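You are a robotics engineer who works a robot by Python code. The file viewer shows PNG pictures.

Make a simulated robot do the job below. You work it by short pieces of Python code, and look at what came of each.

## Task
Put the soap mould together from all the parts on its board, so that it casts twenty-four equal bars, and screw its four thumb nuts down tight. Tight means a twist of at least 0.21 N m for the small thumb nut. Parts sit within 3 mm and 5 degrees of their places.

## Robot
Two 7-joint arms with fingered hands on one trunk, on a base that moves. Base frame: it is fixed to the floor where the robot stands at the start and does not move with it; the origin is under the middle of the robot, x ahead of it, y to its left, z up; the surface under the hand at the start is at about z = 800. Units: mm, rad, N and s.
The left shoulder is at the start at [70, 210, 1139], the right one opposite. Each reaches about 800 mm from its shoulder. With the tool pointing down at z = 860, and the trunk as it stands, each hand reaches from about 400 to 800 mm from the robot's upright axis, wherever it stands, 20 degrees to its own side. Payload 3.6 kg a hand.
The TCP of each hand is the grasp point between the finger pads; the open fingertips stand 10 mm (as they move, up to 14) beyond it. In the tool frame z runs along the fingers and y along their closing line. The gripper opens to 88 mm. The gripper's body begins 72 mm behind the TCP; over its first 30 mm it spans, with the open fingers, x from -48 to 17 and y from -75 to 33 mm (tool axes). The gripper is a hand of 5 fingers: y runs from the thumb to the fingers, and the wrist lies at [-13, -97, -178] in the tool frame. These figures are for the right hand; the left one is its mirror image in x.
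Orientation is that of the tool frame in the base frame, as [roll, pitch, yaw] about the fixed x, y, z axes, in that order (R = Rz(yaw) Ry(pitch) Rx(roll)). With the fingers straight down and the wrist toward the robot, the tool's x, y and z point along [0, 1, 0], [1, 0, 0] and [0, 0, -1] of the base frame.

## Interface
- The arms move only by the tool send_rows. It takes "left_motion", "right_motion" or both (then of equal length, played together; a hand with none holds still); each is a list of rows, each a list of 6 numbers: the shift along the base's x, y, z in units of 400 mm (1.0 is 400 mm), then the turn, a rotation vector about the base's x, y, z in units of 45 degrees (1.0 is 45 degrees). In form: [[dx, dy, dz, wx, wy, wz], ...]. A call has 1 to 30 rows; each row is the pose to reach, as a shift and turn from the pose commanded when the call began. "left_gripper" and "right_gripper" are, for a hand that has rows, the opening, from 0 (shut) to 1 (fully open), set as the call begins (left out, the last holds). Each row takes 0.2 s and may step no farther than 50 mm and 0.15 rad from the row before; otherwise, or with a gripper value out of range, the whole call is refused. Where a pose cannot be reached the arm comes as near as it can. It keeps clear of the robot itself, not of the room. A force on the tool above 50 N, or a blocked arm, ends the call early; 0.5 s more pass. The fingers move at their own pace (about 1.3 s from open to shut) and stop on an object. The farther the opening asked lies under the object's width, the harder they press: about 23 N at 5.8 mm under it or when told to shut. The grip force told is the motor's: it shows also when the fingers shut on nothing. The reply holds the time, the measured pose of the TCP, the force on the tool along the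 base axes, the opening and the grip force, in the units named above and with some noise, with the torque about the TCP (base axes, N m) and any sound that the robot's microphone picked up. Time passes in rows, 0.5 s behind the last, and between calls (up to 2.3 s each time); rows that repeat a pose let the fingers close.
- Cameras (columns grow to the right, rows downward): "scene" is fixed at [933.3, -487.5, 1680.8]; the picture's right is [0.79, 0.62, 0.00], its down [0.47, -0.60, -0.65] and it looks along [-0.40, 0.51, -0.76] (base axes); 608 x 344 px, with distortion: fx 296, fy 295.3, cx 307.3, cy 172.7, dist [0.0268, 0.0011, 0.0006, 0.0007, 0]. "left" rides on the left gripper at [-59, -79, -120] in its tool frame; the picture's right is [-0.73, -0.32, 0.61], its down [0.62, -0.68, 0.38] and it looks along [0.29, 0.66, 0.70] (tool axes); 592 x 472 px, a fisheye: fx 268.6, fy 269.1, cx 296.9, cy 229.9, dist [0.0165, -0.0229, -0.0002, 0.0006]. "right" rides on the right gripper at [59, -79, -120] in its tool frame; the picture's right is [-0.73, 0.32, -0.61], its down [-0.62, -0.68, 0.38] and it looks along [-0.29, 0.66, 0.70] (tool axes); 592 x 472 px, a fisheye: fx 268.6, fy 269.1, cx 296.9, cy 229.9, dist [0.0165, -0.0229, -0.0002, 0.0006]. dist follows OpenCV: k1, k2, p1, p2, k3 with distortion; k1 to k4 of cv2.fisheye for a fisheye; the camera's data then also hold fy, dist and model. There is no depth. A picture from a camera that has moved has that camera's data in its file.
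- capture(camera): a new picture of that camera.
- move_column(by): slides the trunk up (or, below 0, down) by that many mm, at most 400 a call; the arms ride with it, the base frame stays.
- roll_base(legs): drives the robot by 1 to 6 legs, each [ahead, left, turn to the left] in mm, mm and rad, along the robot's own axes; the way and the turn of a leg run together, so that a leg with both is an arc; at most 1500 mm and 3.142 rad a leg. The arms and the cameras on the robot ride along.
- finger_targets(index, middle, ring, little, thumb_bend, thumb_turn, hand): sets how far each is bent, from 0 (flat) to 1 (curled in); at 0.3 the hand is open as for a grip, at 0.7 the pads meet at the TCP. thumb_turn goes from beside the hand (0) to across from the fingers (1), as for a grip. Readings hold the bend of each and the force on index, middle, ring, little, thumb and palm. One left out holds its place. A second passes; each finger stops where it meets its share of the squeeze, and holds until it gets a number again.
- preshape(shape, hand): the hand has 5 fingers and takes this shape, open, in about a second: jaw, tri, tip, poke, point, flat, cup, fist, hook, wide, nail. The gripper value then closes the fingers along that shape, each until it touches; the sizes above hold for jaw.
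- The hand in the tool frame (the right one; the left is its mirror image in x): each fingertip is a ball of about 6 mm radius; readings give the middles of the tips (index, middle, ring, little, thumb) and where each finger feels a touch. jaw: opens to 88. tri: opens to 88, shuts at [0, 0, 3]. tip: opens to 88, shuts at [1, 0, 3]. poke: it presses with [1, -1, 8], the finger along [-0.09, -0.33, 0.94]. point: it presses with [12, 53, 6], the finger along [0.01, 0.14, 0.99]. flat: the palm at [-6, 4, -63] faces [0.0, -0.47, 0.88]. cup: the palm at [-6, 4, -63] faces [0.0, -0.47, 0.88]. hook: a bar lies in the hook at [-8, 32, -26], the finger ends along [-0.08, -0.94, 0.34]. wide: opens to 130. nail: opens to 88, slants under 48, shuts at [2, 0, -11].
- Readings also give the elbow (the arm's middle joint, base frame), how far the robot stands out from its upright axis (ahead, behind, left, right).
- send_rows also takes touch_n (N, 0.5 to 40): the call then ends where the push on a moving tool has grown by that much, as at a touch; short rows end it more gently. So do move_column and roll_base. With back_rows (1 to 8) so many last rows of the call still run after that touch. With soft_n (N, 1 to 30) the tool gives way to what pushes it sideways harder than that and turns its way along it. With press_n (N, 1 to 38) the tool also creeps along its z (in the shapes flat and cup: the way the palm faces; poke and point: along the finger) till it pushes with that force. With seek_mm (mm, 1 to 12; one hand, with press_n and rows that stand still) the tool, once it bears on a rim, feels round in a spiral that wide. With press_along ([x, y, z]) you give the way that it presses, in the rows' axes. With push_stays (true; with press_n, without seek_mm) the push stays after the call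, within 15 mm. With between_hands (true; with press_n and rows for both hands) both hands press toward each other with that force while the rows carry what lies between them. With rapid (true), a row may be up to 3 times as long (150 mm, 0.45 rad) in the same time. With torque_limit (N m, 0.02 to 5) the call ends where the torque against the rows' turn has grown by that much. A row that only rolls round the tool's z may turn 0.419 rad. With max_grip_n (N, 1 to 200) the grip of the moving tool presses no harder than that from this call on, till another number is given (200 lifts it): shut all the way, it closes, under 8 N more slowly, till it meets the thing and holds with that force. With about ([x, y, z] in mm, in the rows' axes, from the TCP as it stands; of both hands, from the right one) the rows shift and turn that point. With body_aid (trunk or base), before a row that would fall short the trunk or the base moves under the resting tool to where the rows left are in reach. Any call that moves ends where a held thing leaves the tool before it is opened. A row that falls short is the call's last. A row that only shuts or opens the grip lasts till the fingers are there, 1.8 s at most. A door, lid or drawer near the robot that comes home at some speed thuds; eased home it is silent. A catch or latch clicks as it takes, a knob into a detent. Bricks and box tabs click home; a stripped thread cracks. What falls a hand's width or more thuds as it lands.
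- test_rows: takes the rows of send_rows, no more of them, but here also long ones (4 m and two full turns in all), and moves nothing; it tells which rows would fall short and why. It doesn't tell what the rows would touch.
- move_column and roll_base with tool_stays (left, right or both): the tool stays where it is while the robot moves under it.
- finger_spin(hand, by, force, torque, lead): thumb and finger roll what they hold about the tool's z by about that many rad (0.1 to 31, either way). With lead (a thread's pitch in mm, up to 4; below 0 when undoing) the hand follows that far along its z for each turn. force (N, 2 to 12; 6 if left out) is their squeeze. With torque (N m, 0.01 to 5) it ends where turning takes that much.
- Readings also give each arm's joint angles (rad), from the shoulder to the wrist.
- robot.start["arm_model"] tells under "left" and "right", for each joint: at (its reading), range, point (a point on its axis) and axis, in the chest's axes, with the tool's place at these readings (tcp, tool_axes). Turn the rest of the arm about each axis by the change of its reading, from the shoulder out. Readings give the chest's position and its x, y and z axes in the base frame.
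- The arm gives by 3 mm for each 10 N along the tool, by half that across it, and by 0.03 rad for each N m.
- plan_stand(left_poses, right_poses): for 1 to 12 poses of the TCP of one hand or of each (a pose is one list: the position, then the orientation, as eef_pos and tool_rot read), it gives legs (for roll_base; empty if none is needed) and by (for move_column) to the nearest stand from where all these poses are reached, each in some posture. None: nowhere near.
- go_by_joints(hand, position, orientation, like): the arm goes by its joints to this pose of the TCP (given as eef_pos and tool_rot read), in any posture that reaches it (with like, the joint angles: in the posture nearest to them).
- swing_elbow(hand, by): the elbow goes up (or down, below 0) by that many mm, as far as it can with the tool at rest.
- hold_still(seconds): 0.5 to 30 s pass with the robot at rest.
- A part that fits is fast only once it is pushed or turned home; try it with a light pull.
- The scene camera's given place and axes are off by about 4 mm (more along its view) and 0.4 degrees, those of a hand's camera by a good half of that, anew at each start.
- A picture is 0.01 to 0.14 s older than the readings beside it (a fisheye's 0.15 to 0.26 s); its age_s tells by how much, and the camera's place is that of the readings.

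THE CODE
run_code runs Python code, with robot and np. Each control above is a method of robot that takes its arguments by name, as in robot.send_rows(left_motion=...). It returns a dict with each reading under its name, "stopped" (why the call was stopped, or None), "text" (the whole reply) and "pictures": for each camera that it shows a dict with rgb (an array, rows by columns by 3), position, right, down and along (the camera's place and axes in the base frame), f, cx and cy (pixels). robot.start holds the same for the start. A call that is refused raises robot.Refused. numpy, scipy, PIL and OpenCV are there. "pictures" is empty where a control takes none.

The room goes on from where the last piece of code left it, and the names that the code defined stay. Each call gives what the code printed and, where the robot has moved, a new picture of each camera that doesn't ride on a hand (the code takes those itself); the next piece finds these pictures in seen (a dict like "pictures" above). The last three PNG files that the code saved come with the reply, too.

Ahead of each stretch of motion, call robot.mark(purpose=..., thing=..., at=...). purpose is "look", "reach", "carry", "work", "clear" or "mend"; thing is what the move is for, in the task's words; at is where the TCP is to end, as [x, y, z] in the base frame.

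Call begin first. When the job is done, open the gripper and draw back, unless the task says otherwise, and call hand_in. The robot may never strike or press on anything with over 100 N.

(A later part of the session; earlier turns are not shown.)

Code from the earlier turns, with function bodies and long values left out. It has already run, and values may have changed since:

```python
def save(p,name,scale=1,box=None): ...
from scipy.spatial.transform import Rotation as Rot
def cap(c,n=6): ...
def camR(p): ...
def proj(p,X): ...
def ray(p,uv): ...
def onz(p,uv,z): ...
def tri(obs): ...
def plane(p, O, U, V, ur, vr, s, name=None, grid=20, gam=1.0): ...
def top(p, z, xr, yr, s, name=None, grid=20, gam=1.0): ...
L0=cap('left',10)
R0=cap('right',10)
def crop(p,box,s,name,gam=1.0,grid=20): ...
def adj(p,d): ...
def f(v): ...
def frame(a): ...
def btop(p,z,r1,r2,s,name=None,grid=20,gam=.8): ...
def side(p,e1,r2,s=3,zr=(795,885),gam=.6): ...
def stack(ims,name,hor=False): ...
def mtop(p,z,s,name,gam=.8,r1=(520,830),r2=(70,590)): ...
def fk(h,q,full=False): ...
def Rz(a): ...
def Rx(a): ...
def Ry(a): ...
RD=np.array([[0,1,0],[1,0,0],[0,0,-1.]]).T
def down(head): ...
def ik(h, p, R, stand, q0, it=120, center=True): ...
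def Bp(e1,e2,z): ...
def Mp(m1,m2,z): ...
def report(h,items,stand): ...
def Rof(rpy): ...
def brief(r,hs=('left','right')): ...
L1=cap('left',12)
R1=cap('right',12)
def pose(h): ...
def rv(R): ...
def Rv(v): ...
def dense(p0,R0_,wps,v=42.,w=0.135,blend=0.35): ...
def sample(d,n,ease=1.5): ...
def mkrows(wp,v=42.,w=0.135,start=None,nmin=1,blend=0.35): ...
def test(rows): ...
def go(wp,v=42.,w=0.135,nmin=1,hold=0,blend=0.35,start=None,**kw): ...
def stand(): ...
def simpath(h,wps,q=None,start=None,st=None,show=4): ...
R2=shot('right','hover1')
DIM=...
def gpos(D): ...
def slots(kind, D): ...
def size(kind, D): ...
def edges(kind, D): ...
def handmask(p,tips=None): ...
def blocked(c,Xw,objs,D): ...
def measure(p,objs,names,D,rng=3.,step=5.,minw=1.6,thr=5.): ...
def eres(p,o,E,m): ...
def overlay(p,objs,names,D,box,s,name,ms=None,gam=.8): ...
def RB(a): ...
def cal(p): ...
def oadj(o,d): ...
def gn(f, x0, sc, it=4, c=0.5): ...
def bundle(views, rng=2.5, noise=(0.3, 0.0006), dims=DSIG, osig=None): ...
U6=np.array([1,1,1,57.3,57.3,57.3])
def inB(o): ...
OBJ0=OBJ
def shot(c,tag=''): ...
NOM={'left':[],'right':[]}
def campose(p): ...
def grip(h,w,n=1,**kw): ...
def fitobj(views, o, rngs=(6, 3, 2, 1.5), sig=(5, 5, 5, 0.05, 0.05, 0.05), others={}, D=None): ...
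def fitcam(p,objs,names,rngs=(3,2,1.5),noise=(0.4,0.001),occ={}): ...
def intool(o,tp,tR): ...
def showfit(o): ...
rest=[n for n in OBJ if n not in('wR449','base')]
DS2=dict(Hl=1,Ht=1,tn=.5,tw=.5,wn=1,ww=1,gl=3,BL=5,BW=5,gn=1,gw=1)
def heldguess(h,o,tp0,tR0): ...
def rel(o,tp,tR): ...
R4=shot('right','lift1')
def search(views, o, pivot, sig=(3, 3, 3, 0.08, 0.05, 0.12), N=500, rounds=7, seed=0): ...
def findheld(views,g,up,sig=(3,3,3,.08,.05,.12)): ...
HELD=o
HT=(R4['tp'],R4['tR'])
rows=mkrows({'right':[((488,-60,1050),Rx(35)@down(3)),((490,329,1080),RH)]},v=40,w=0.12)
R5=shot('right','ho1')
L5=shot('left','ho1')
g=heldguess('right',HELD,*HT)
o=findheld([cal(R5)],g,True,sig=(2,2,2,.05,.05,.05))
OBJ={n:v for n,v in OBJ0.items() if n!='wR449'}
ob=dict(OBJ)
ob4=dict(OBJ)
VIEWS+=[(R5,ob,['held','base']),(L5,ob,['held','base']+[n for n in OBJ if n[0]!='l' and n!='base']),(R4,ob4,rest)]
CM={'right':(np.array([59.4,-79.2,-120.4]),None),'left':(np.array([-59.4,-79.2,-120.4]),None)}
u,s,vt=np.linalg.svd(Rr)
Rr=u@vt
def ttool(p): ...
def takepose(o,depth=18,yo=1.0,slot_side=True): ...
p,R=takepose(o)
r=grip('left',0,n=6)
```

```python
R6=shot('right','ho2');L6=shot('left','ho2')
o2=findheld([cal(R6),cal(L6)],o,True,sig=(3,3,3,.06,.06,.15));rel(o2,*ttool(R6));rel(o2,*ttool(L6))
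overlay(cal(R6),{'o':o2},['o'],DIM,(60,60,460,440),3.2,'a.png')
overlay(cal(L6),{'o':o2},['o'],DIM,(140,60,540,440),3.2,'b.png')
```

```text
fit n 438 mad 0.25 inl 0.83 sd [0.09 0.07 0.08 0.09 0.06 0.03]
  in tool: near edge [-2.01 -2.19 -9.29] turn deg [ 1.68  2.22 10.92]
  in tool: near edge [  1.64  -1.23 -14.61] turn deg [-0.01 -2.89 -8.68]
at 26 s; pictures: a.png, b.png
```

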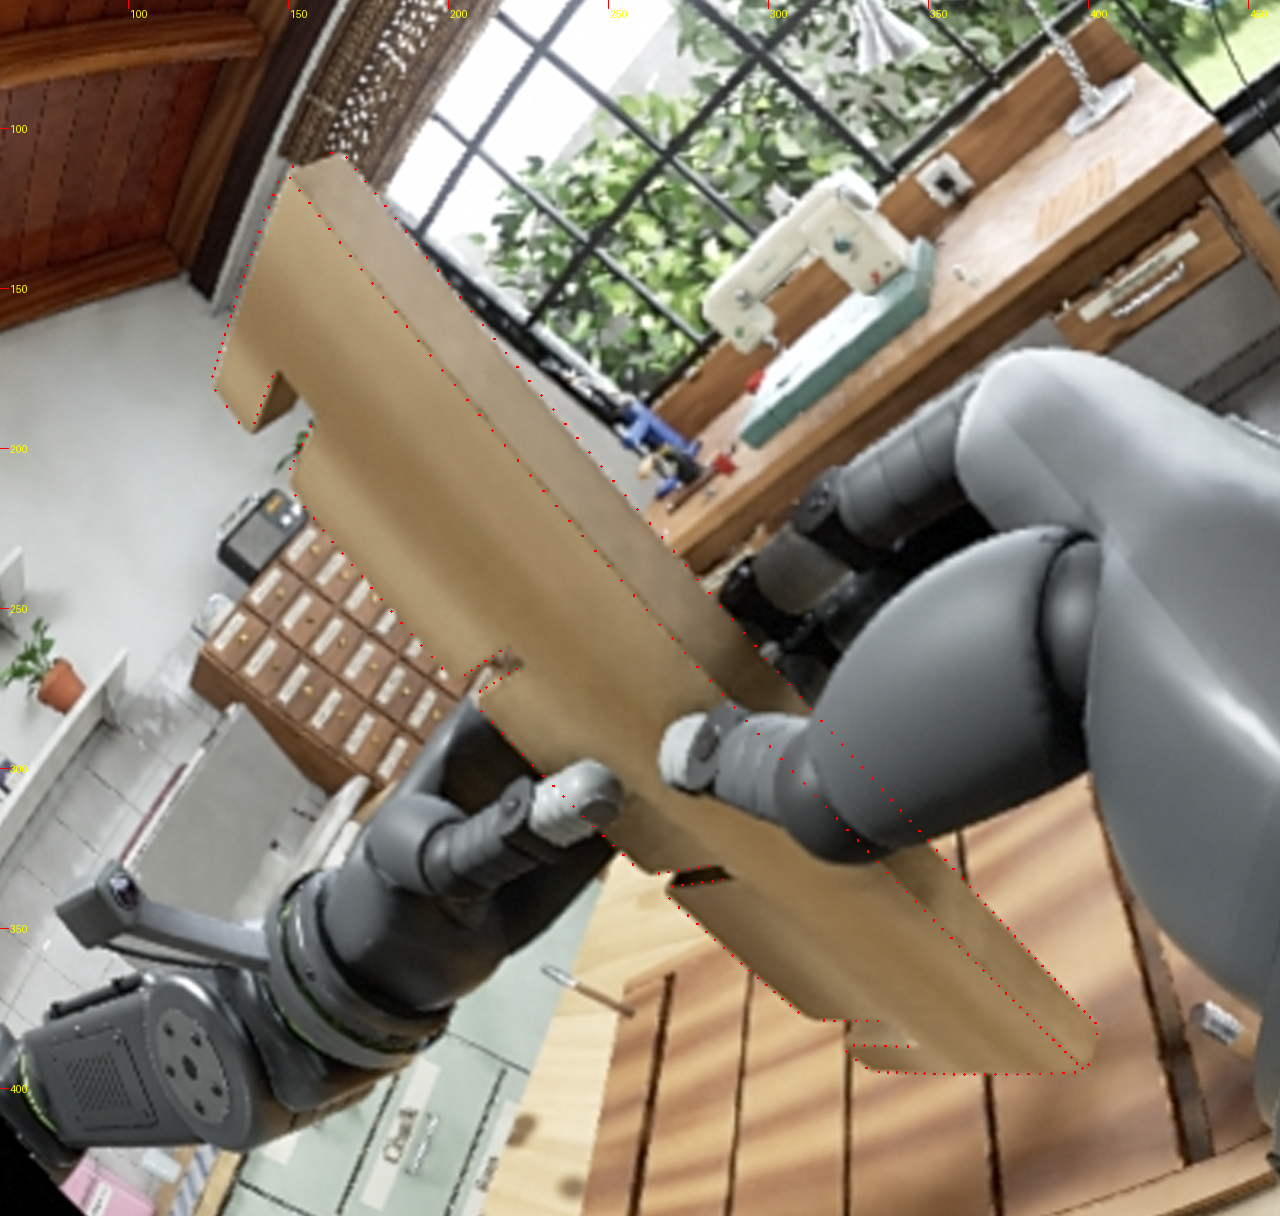

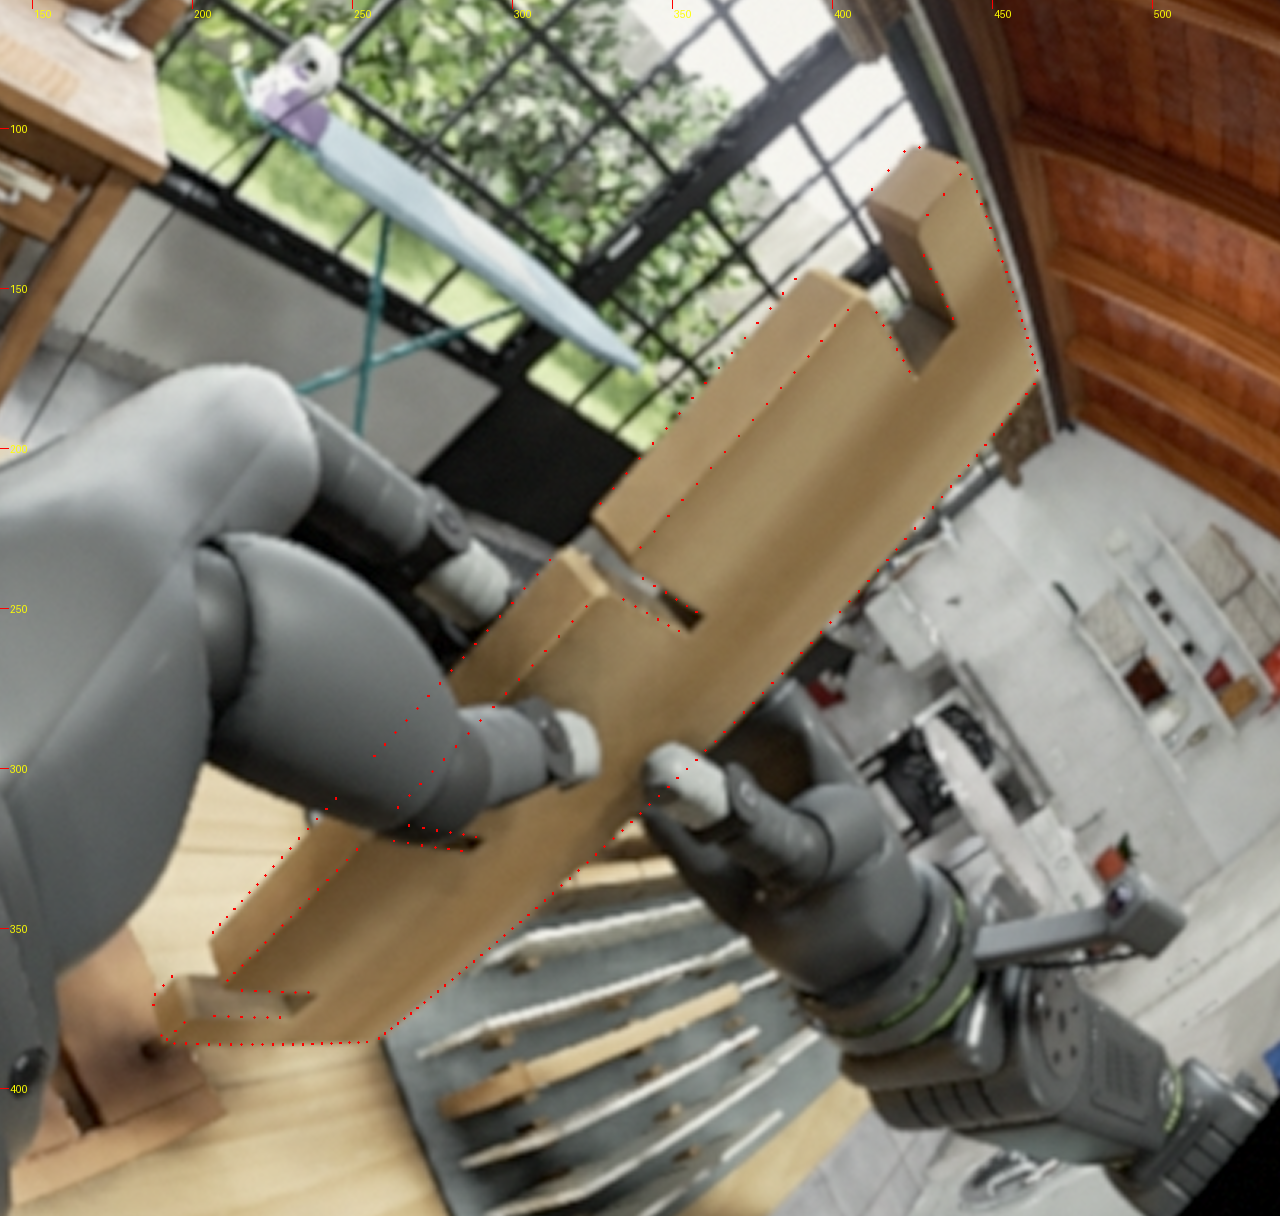

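```python
HELD=o2;HT=ttool(L6)
robot.mark(purpose='clear',thing='end wall of the soap mould',at=[490,250,1082])
p,R=pose('right')
rows={'right_motion':[[0]*6]*2+[[0,-d/400,0,0,0,0] for d in (8,25,50,70,80)]}
r=robot.send_rows(**rows,right_gripper=30/88);brief(r);print(r['left_fingertips'])
L7=shot('left','ho3')
o=findheld([cal(L7)],heldguess('left',HELD,*HT),False,sig=(2,2,2,.05,.05,.08));rel(o,*ttool(L7))
HELD=o;HT=ttool(L7)
def basep(x,y,z): b=OBJ['base'];return b['p']+b['R']@[x,y,z]
def toolfor(pp,Rp):
    a,b=intool(HELD,*HT);Rt=Rp@b.T;return pp-Rt@a,Rt
def groove(i,lift):  # plate with its slots up, bottom `lift` above the base's top
    Rb=OBJ['base']['R'];y=-Rb[:,1];z=-Rb[:,2]
    return basep(0,gpos(DIM)[i],lift+DIM['Ht']),np.array([np.cross(y,z),y,z]).T
pa,Ra_=toolfor(*groove(0,110));pb,Rb_=toolfor(*groove(0,22));print(pa,pb,Rot.from_matrix(Rb_@RD.T).as_euler('xyz',degrees=True))
rows=mkrows({'left':[(pa,Ra_),(pb,Rb_)]},v=30,w=0.12);test(rows)
```

```text
t 29.4 stopped: None
  left [ 486.4  371.3 1082.2] [-2.668  1.473  2.072] F [0.7, 0.1, -1.1] T [0.01, 0.03, 0.01] w 0.7 grip 23.1 [15.6, 3.5, 4.2, 1.4, 24.4, 0.0]
  right [ 488.9  249.8 1080.1] [ 2.855 -1.567  1.863] F [-0.4, 0.1, 0.0] T [0.02, 0.01, 0.01] w 31.4 grip 0.1 [0.0, 0.0, 0.0, 0.1, 0.0, 0.0]
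  | right joints allow a turn about the tool's z of: [2.269, -1.571]
[[-5.2, 7.9, 4.5], [8.8, 6.8, 3.5], [23.2, 3.8, 0.3], [34.5, 2.1, -11.4], [-0.8, -11.1, 3.1]]
  fit n 215 mad 0.21 inl 0.87 sd [0.17 0.16 0.2  0.13 0.12 0.07]
  in tool: near edge [ -0.01  -1.4  -14.45] turn deg [  0.18   0.47 -10.38]
[567.15 399.46 986.21] [567.15 399.47 898.21] [ -0.45  -0.22 -78.13]
20 rows: every row is in reach
left fingertips at the last pose, as now bent (base frame): [[565.0, 391.0, 895.0], [578.0, 395.0, 896.0], [591.0, 401.0, 899.0], [604.0, 406.0, 910.0], [565.0, 411.0, 897.0]]
at 29 s; pictures: scene
```

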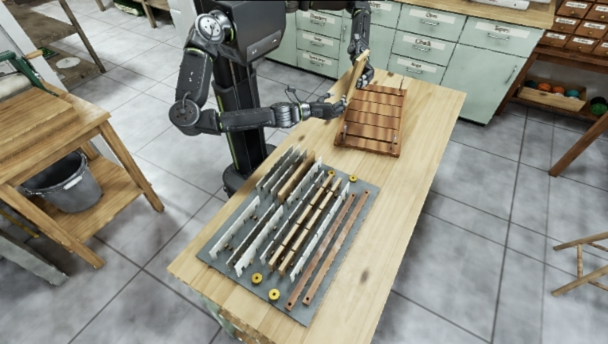

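```python
def rodxy(): return [basep(sx*97,sy*213.5,0) for sx in(-1,1) for sy in(-1,1)]
def clearance(h,rows,held=True,objs=None):
    p0,R0_=pose(h);a,b=intool(HELD,*HT);L,t,H=size(HELD['kind'],DIM)
    pts=np.array([(x,0,z) for x in np.linspace(-L/2,L/2,41) for z in (0,H/2,H)])@b.T+a;out=[]
    for row in rows[h+'_motion']:
        X=p0+np.array(row[:3])*400+pts@(Rv(np.array(row[3:])*np.pi/4)@R0_).T;d=1e9
        for q in rodxy(): d=min(d,np.hypot(np.linalg.norm(X[:,:2]-q[:2],axis=1),np.maximum(0,X[:,2]-906)).min()-4-t/2)
        for n,o in (objs or OBJ).items():
            if o['kind']=='base': d=min(d,X[:,2].min()-o['p'][2]);continue
            l,w,hh=size(o['kind'],DIM);Y=np.abs((X-o['p'])@o['R']-[0,0,hh/2])-[l/2,w/2,hh/2];d=min(d,np.linalg.norm(np.maximum(Y,0),axis=1).min()-t/2)
        out.append(int(d))
    print('clearance',out);return out
def rackgrip(n,depth=12,pre=0):
    o=OBJ[n];H=size(o['kind'],DIM)[2];return o['p']+o['R']@[0,0.8,H-depth],down(8.1+pre)
pg,Rg=rackgrip('tR513')
rows=mkrows({'left':[(pa,Ra_),(pb,Rb_)],'right':[((510,-40,1040),Rx(35)@down(4)),(pg+[0,10,90],Rg),(pg+[0,0,30],Rg)]},v=40,w=0.12);test(rows)
c=clearance('left',rows)
if min(c)>12:
    robot.mark(purpose='carry',thing='end wall of the soap mould',at=list(pb))
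    r=robot.send_rows(**rows,right_gripper=17/88);brief(r);print(r['left_fingertips'],r['left_joint angles'])
    L8=shot('left','pl1')
    o=findheld([cal(L8)],heldguess('left',HELD,*HT),False,sig=(2,2,2,.05,.05,.08));rel(o,*ttool(L8))
    overlay(cal(L8),{'o':o,'b':OBJ['base']},['o','b'],DIM,(140,40,592,472),3,'a.png')
```

```text
20 rows: every row is in reach
left fingertips at the last pose, as now bent (base frame): [[565.0, 391.0, 895.0], [578.0, 395.0, 896.0], [591.0, 401.0, 899.0], [604.0, 406.0, 910.0], [565.0, 411.0, 897.0]]
right fingertips at the last pose, as now bent (base frame): [[571.0, -213.0, 891.0], [573.0, -227.0, 892.0], [575.0, -240.0, 895.0], [578.0, -253.0, 905.0], [529.0, -224.0, 893.0]]
clearance [50, 40, 37, 41, 51, 60, 68, 74, 77, 78, 75, 65, 56, 50, 45, 42, 34, 31, 31, 21]
t 34.9 stopped: None
  left [568.2 400.2 898.4] [3.14  0.006 0.204] F [0.9, -0.6, -0.8] T [0.01, 0.02, -0.05] w 0.2 grip 23.1 [15.5, 3.4, 4.5, 0.9, 24.3, 0.0]
  right [ 550.9 -220.5  896.1] [-3.142 -0.004  1.712] F [0.2, -0.4, 0.2] T [-0.03, -0.02, 0.0] w 17.4 grip 0.0 [0.1, 0.0, 0.1, 0.0, 0.0, 0.0]
  | left joints allow a turn about the tool's z of: [0.524, -0.524]
  | right joints allow a turn about the tool's z of: [1.92, -0.349]
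[[-5.2, 7.9, 4.5], [8.8, 6.8, 3.5], [23.2, 3.8, 0.3], [35.5, 1.7, -9.8], [-0.3, -11.6, 2.8]] [1.634, 0.391, -2.21, 1.105, -0.492, 0.695, 1.902]
  fit n 223 mad 0.13 inl 0.97 sd [0.15 0.14 0.18 0.11 0.11 0.07]
  in tool: near edge [  0.96  -0.54 -13.61] turn deg [  1.15   0.46 -10.45]
at 35 s; pictures: scene, a.png
```

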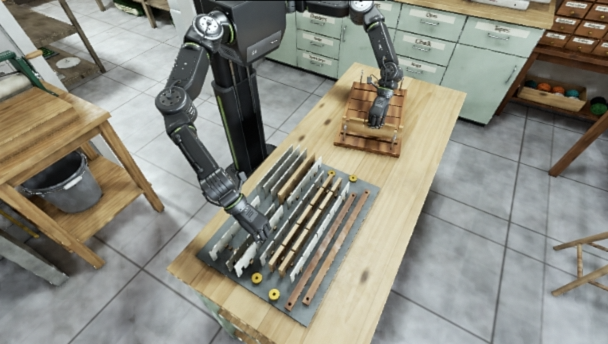

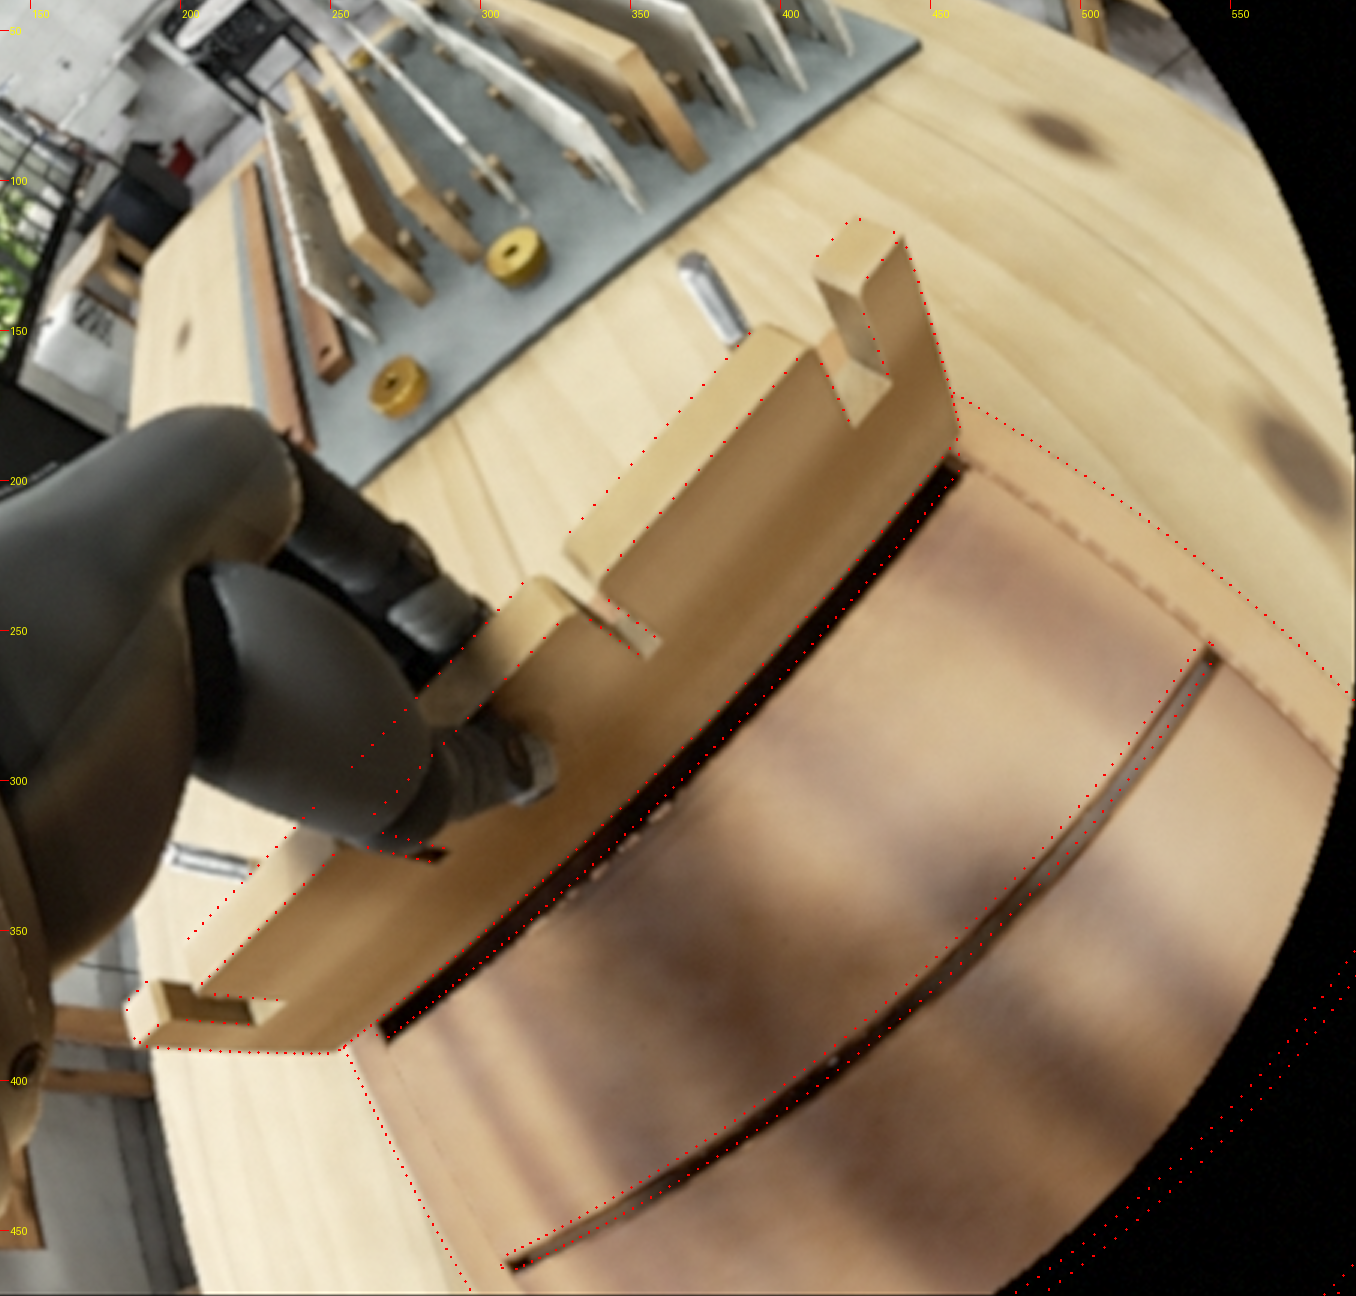

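```python
o['sig']=np.array([3,3,3,.02,.02,.02]);ob=dict(OBJ);ob['held']=o
fitcam(L8,ob,['base'],noise=(0.8,0.0015))
o.update(fitobj([cal(L8)],o,rngs=(2.5,2,1.5),sig=(2,2,2,.02,.02,.02)))
VIEWS+=[(L8,ob,['held','base','uL384','tL416','tL449','wL481','uL513','l556','l590','l624','l659'])]
R8=shot('right','hov');ob8={n:v for n,v in OBJ.items()};fitcam(R8,ob8,rest,noise=(.8,.0015));VIEWS+=[(R8,ob8,rest)]
for rng in (2.5,2,1.5): bundle(VIEWS,rng,dims=DS2,noise=(0.7,0.001))
for p,_,_ in VIEWS:print(p['dn']*U6)
print({k:round(float(v),2) for k,v in DIM.items()})
def offs(o,tgt):
    pp,Rp=tgt;L,t,H=size(o['kind'],DIM);Rb=OBJ['base']['R'];zb=H if o['R'][2,2]<0 else 0
    for nm,x,z in (('bottom end -',-L/2,zb),('bottom mid  ',0,zb),('bottom end +',L/2,zb),('top mid     ',0,H-zb)):
        print('   ',nm,Rb.T@(o['p']+o['R']@[x,0,z]-pp-Rp@[x,0,z]))
    print('    turn (base axes, deg)',np.degrees(Rb.T@rv(o['R']@Rp.T)))
offs(o,groove(0,0));rel(o,*ttool(L8));print(OBJ['base']['p'],np.degrees(rv(OBJ['base']['R'])))
overlay(cal(L8),ob,['held','base'],DIM,(170,100,570,472),3.6,'a.png')
```

```text
cam [-1.56 -1.14 -0.57  0.03 -0.05 -0.  ] sd [0.35 0.34 0.23 0.07 0.07 0.06] n 210 mad 0.16
cam [-0.49 -0.41  0.68  0.02 -0.02 -0.03] sd [0.16 0.12 0.08 0.03 0.04 0.02] n 1227 mad 0.14
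n 13579 mad 0.164 CAL [-0.89  0.8  -2.04  0.06  0.01 -0.12] [-0.12  1.1   4.39 -0.26  0.12  0.16] sd [0.5  0.48 0.59 0.04 0.05 0.04] [0.51 0.53 0.61 0.04 0.04 0.04]
n 13455 mad 0.161 CAL [-0.89  0.78 -2.02  0.06  0.01 -0.13] [-0.09  1.04  4.42 -0.26  0.11  0.16] sd [0.5  0.48 0.59 0.04 0.05 0.04] [0.51 0.53 0.61 0.04 0.04 0.04]
n 13212 mad 0.158 CAL [-0.87  0.78 -2.03  0.06  0.01 -0.13] [-0.01  0.99  4.42 -0.27  0.1   0.15] sd [0.5  0.48 0.59 0.04 0.05 0.04] [0.51 0.53 0.61 0.04 0.04 0.04]
[ 1.14  0.14  0.58 -0.02  0.02  0.04]
[ 0.16 -0.4  -0.67 -0.02 -0.   -0.03]
[ 0.42  0.81 -0.25 -0.02  0.03 -0.04]
[ 0.03 -0.1   0.19 -0.02  0.02  0.01]
[-0.09  0.35 -0.51  0.03 -0.07  0.05]
[ 1.67 -0.07 -0.36 -0.03  0.06  0.06]
[-0.59  0.05  0.56  0.    0.04  0.  ]
[-0.73 -0.2   0.21  0.03 -0.   -0.  ]
[-0.77  0.73  0.53 -0.01 -0.03 -0.04]
[-1.03 -0.58 -0.69  0.02 -0.05 -0.  ]
[-0.42 -0.33  0.6   0.02 -0.01 -0.02]
{'Ls': 238.2, 'Ll': 388.2, 'Hl': 55.28, 'Ht': 67.2, 'tn': 4.33, 'tw': 12.37, 'sn': 31.0, 'sw': 97.0, 'pit': 42.0, 'wn': 4.68, 'ww': 12.94, 'sd': 27.5, 'gl': 239.81, 'BL': 463.23, 'BW': 269.84, 'rx': 98.5, 'ry': 213.0, 'rh': 81.0, 'gn': 5.38, 'gw': 13.07}
    bottom end - [ 1.84  2.1  21.11]
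    bottom mid   [ 1.84  1.92 21.55]
    bottom end + [ 1.84  1.74 22.  ]
    top mid      [ 1.59  0.68 21.54]
    turn (base axes, deg) [ 1.06 -0.22 -0.08]
  in tool: near edge [  1.21  -0.18 -14.09] turn deg [  1.12   0.45 -10.45]
[502.13 560.45 823.25] [ 0.01 -0.   22.25]
at 35 s; pictures: a.png
```

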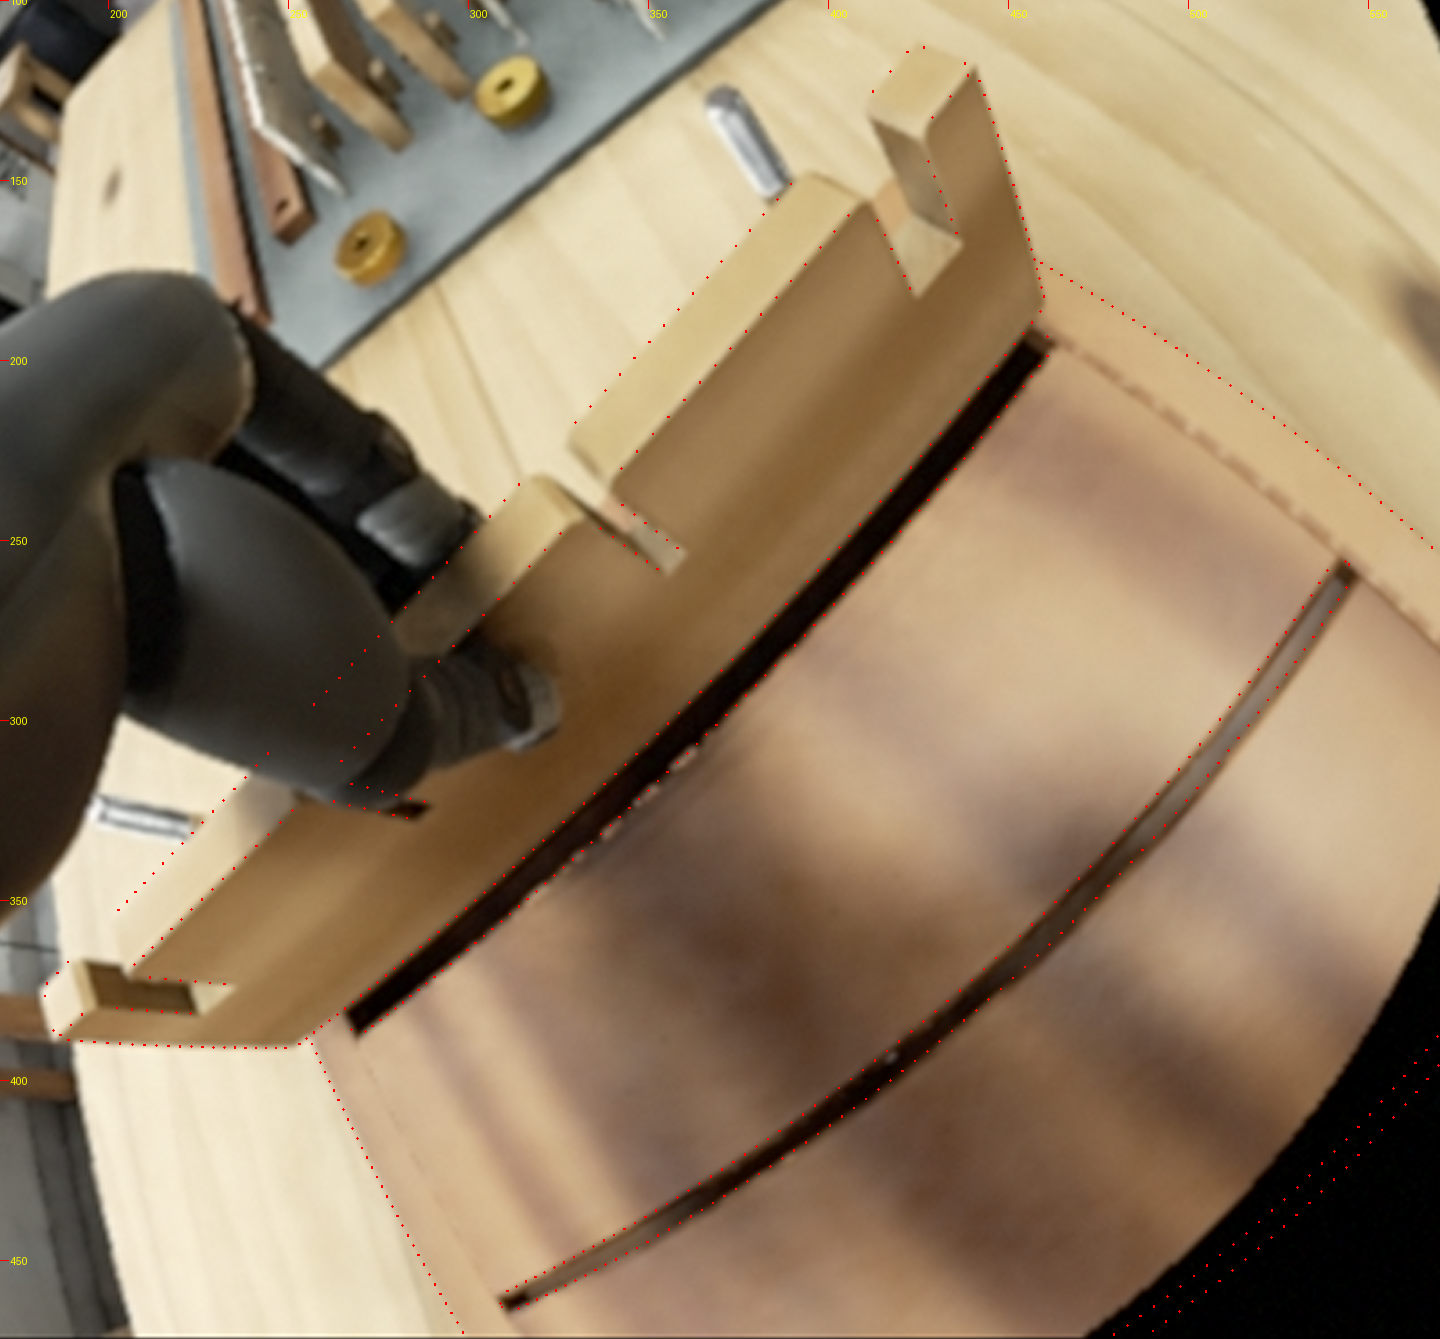

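```python
def bring(h,tgts,**kw):
    wps=[toolfor(*t) for t in tgts]
    return go({h:wps},start={h:HT},**kw)
def look(h,names=('base',),up=False,sig=(1.5,1.5,1.5,.02,.02,.03),guess=None,box=None,name='a.png',noise=(0.8,0.0015)):
    global HELD,HT,PIC
    p=shot(h);PIC=p
    a,b=intool(HELD,*HT);tp,tR=ttool(p);g=dict(kind=HELD['kind'],p=tp+tR@a,R=tR@b)
    o=findheld([cal(p)],g,up,sig=sig)
    c0=cal(p);ob=dict(OBJ);fitcam(p,ob,list(names),noise=noise,occ={'held':o})
    c1=cal(p);dR=camR(c1).T@camR(c0);o['p']=c1['position']+dR@(o['p']-c0['position']);o['R']=dR@o['R']
    o=fitobj([c1],o,rngs=(1.5,1.5),sig=(1,1,1,.02,.02,.02),others=ob);showfit(o)
    HELD=o;HT=ttool(p);rel(o,*HT);ob['held']=o
    if name: overlay(c1,ob,['held']+list(names),DIM,box or ((150,80,580,472) if h=='left' else (12,80,442,472)),3.3,name)
    return o
HELD=o;HT=ttool(L8)
robot.mark(purpose='carry',thing='end wall of the soap mould',at=list(toolfor(*groove(0,-12))[0]))
r=bring('left',[groove(0,5)],v=8,hold=1)
o=look('left');offs(o,groove(0,0))
```

```text
t 36.2 stopped: None
  left [566.8 397.8 883.9] [3.124 0.012 0.203] F [0.9, -0.6, -0.6] T [0.0, 0.0, -0.02] w 0.7 grip 22.7 [15.6, 3.1, 4.5, 1.2, 24.4, 0.0]
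  | left joints allow a turn about the tool's z of: [0.524, -0.524]
  fit n 218 mad 0.11 inl 0.97 sd [0.15 0.14 0.19 0.11 0.11 0.06]
cam [ 0.64  1.14 -1.17 -0.05  0.05  0.  ] sd [0.34 0.34 0.21 0.07 0.07 0.05] n 201 mad 0.18
  fit n 218 mad 0.12 inl 0.98 sd [0.14 0.13 0.18 0.11 0.11 0.06]
  in tool: near edge [  1.11  -0.26 -14.18] turn deg [  0.83   0.58 -10.51]
    bottom end - [ 0.02 -0.49  6.48]
    bottom mid   [ 0.02 -0.43  6.2 ]
    bottom end + [ 0.02 -0.37  5.93]
    top mid      [ 0.18 -0.43  6.2 ]
    turn (base axes, deg) [-0.    0.13  0.03]
at 36 s; pictures: scene, a.png
```

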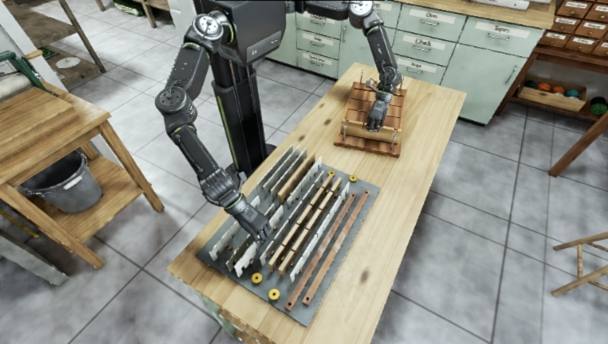

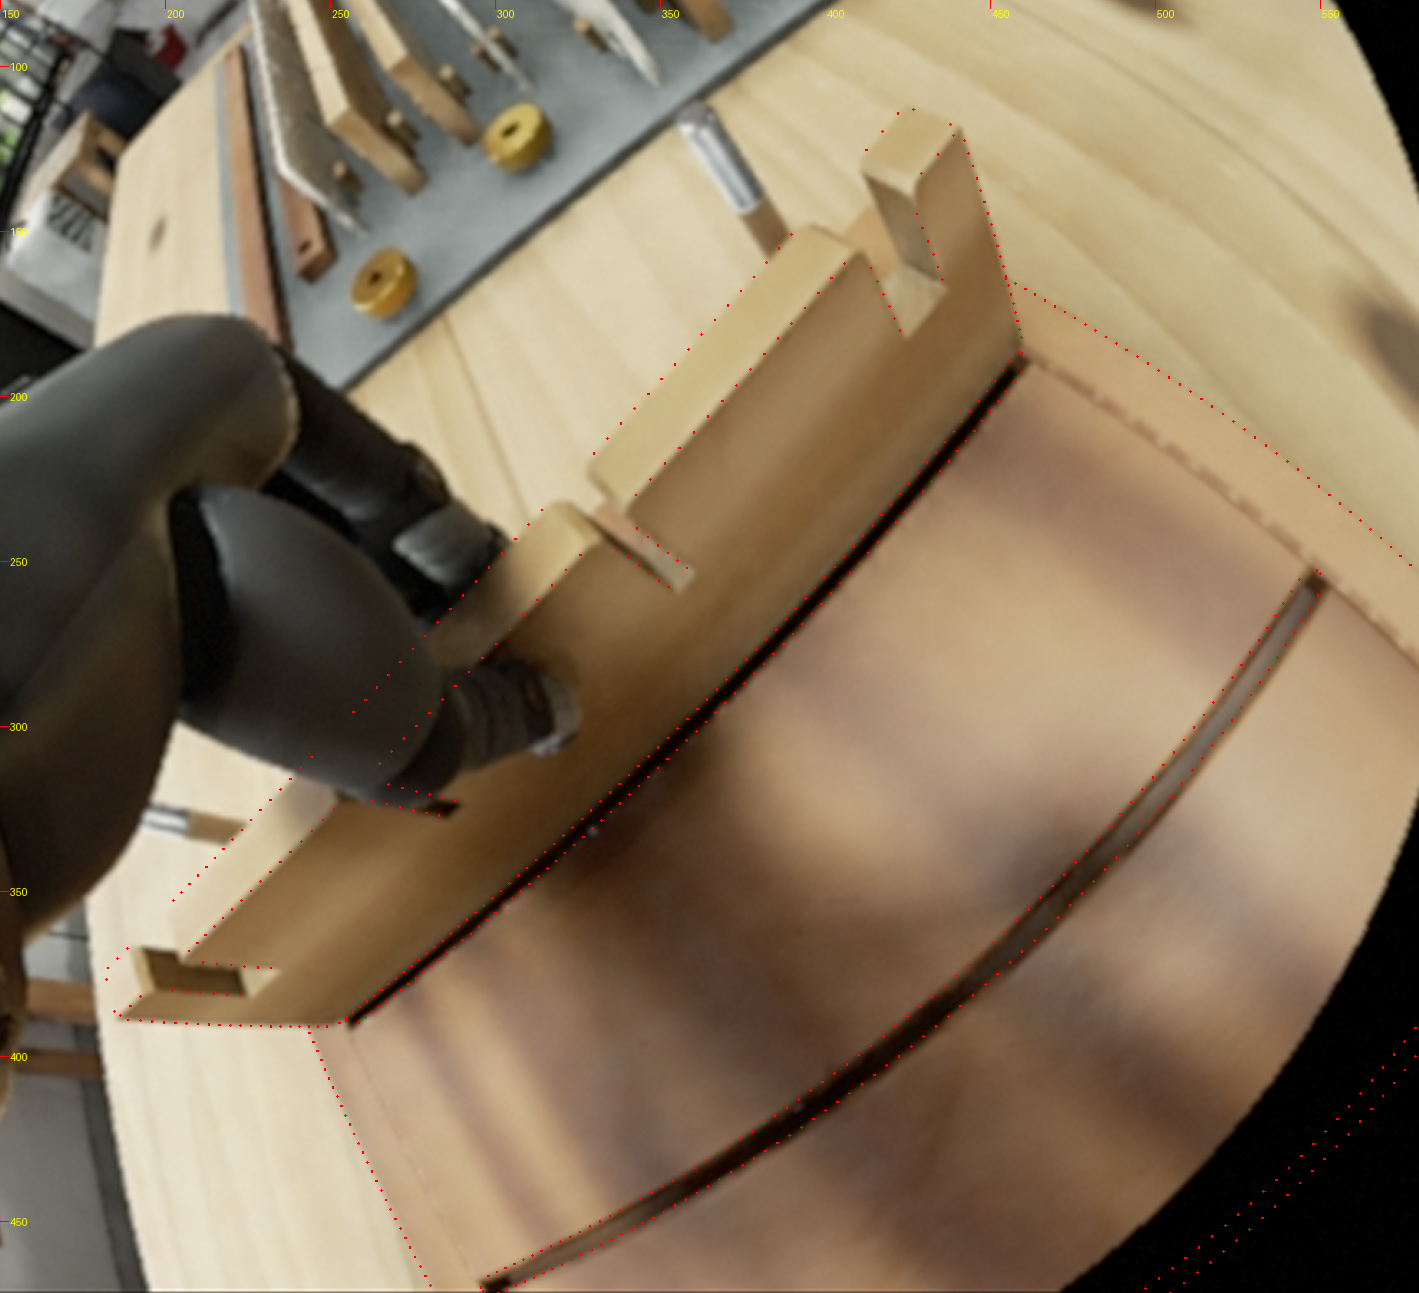

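```python
r=bring('left',[groove(0,2.5),groove(0,-14)],v=3,touch_n=4,blend=0.2)
o=look('left');offs(o,groove(0,-12))
```

```text
t 38.2 stopped: stopped in row 8 (left hand): the force on the tool changed by as much as was asked; the commanded pose now lies on the row's line, as far along as the tool got
  left [567.  400.  870.9] [3.124 0.012 0.205] F [0.4, 0.1, 0.1] T [-0.05, 0.06, 0.03] w 0.2 grip 23.0 [16.8, 2.8, 4.3, 1.2, 24.6, 0.0]
  | left joints allow a turn about the tool's z of: [0.524, -0.524]
  | stopped in row 8 (left hand): the force on the tool changed by as much as was asked; the commanded pose now lies on the row's line, as far along as the tool got
  fit n 166 mad 0.17 inl 0.88 sd [0.16 0.16 0.21 0.19 0.11 0.08]
cam [-0.5   0.45  0.73  0.   -0.04  0.03] sd [0.36 0.32 0.22 0.07 0.07 0.06] n 140 mad 0.12
  fit n 141 mad 0.15 inl 0.94 sd [0.15 0.17 0.23 0.3  0.11 0.08]
  in tool: near edge [  2.07  -0.2  -14.43] turn deg [  1.2   -2.3  -10.42]
    bottom end - [-2.27  0.62 12.6 ]
    bottom mid   [-2.42  0.4   6.59]
    bottom end + [-2.57  0.17  0.58]
    top mid      [ 0.97 -0.31  6.5 ]
    turn (base axes, deg) [ 0.6   2.89 -0.12]
at 38 s; pictures: scene, a.png
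```

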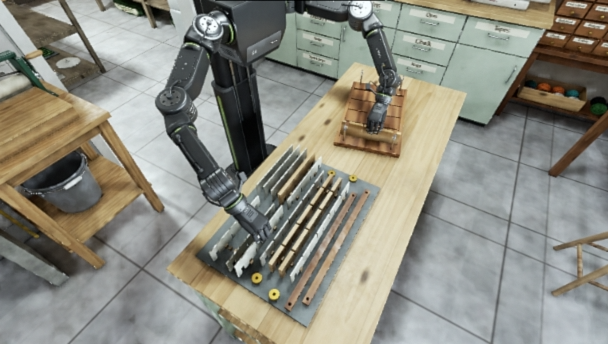

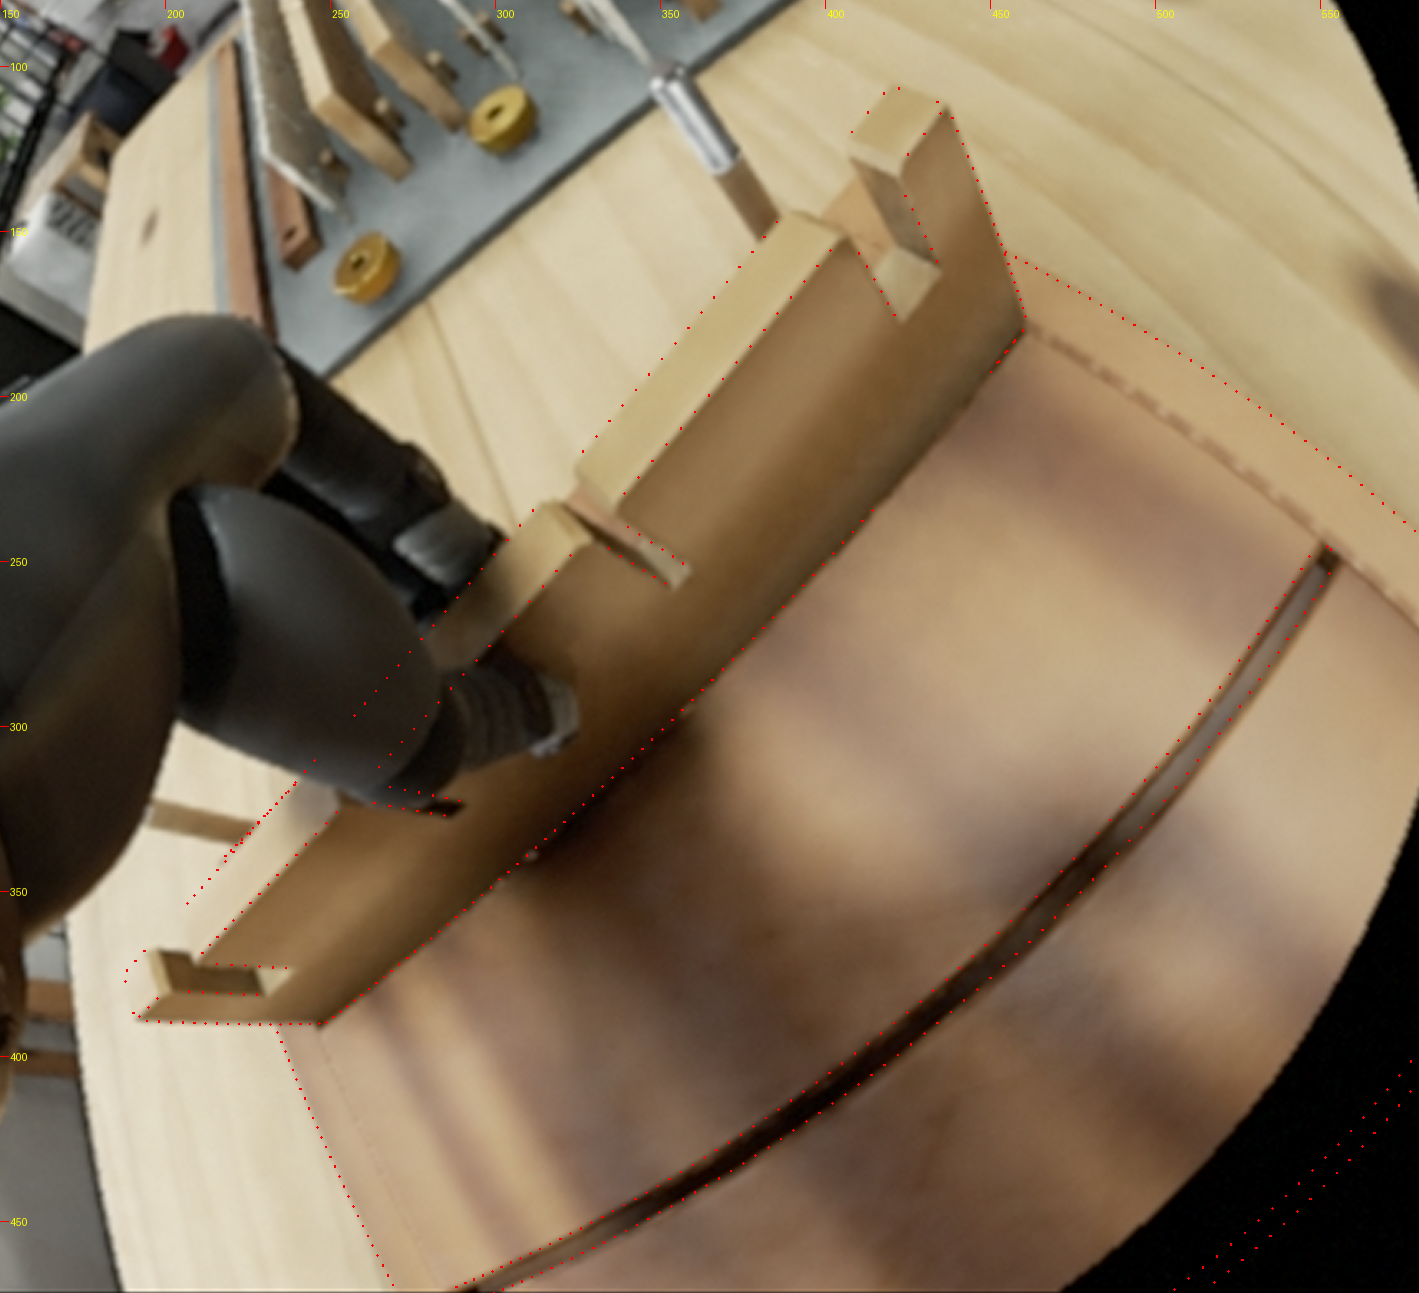

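```python
def step(h,ds,**kw):
    # ds: list of (shift in mould axes, turn in mould axes deg) from the present command
    Rb=OBJ['base']['R'];rows=[]
    for d in ds:
        d=list(d)+[0]*(6-len(d));rows.append([float(x) for x in np.r_[Rb@np.array(d[:3])/400,Rb@np.array(d[3:])/45]])
    r=robot.send_rows(**{h+'_motion':rows},**kw);brief(r,[h]);print('   F in mould axes',Rb.T@r[h+'_force'],Rb.T@r[h+'_wrist_torque']);return r
robot.mark(purpose='mend',thing='end wall of the soap mould',at=[569,400,865])
r=step('left',[(1.3,-.2,0.3),(2.6,-.4,0.3),(2.6,-.4,0)])
o=look('left');offs(o,groove(0,-12))
```

```text
t 39.2 stopped: None
  left [568.4 398.8 872.1] [3.124 0.014 0.203] F [0.6, 0.2, -0.2] T [-0.02, 0.06, 0.02] w 0.1 grip 22.4 [16.1, 2.9, 4.2, 1.2, 24.3, 0.1]
  | left joints allow a turn about the tool's z of: [0.524, -0.524]
   F in mould axes [ 0.63 -0.04 -0.2 ] [0.   0.06 0.02]
  fit n 164 mad 0.17 inl 0.91 sd [0.15 0.15 0.21 0.17 0.11 0.08]
cam [-0.27 -0.26 -1.72  0.05  0.03  0.01] sd [0.34 0.31 0.19 0.07 0.07 0.06] n 178 mad 0.17
  fit n 140 mad 0.15 inl 0.97 sd [0.15 0.17 0.24 0.3  0.11 0.07]
  in tool: near edge [  1.93  -0.37 -14.48] turn deg [  0.67  -2.17 -10.45]
    bottom end - [-0.72 -0.09 13.06]
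    bottom mid   [-0.87 -0.2   7.13]
    bottom end + [-1.01 -0.31  1.2 ]
    top mid      [2.48 0.04 7.05]
    turn (base axes, deg) [-0.2   2.85 -0.05]
at 39 s; pictures: scene, a.png
```

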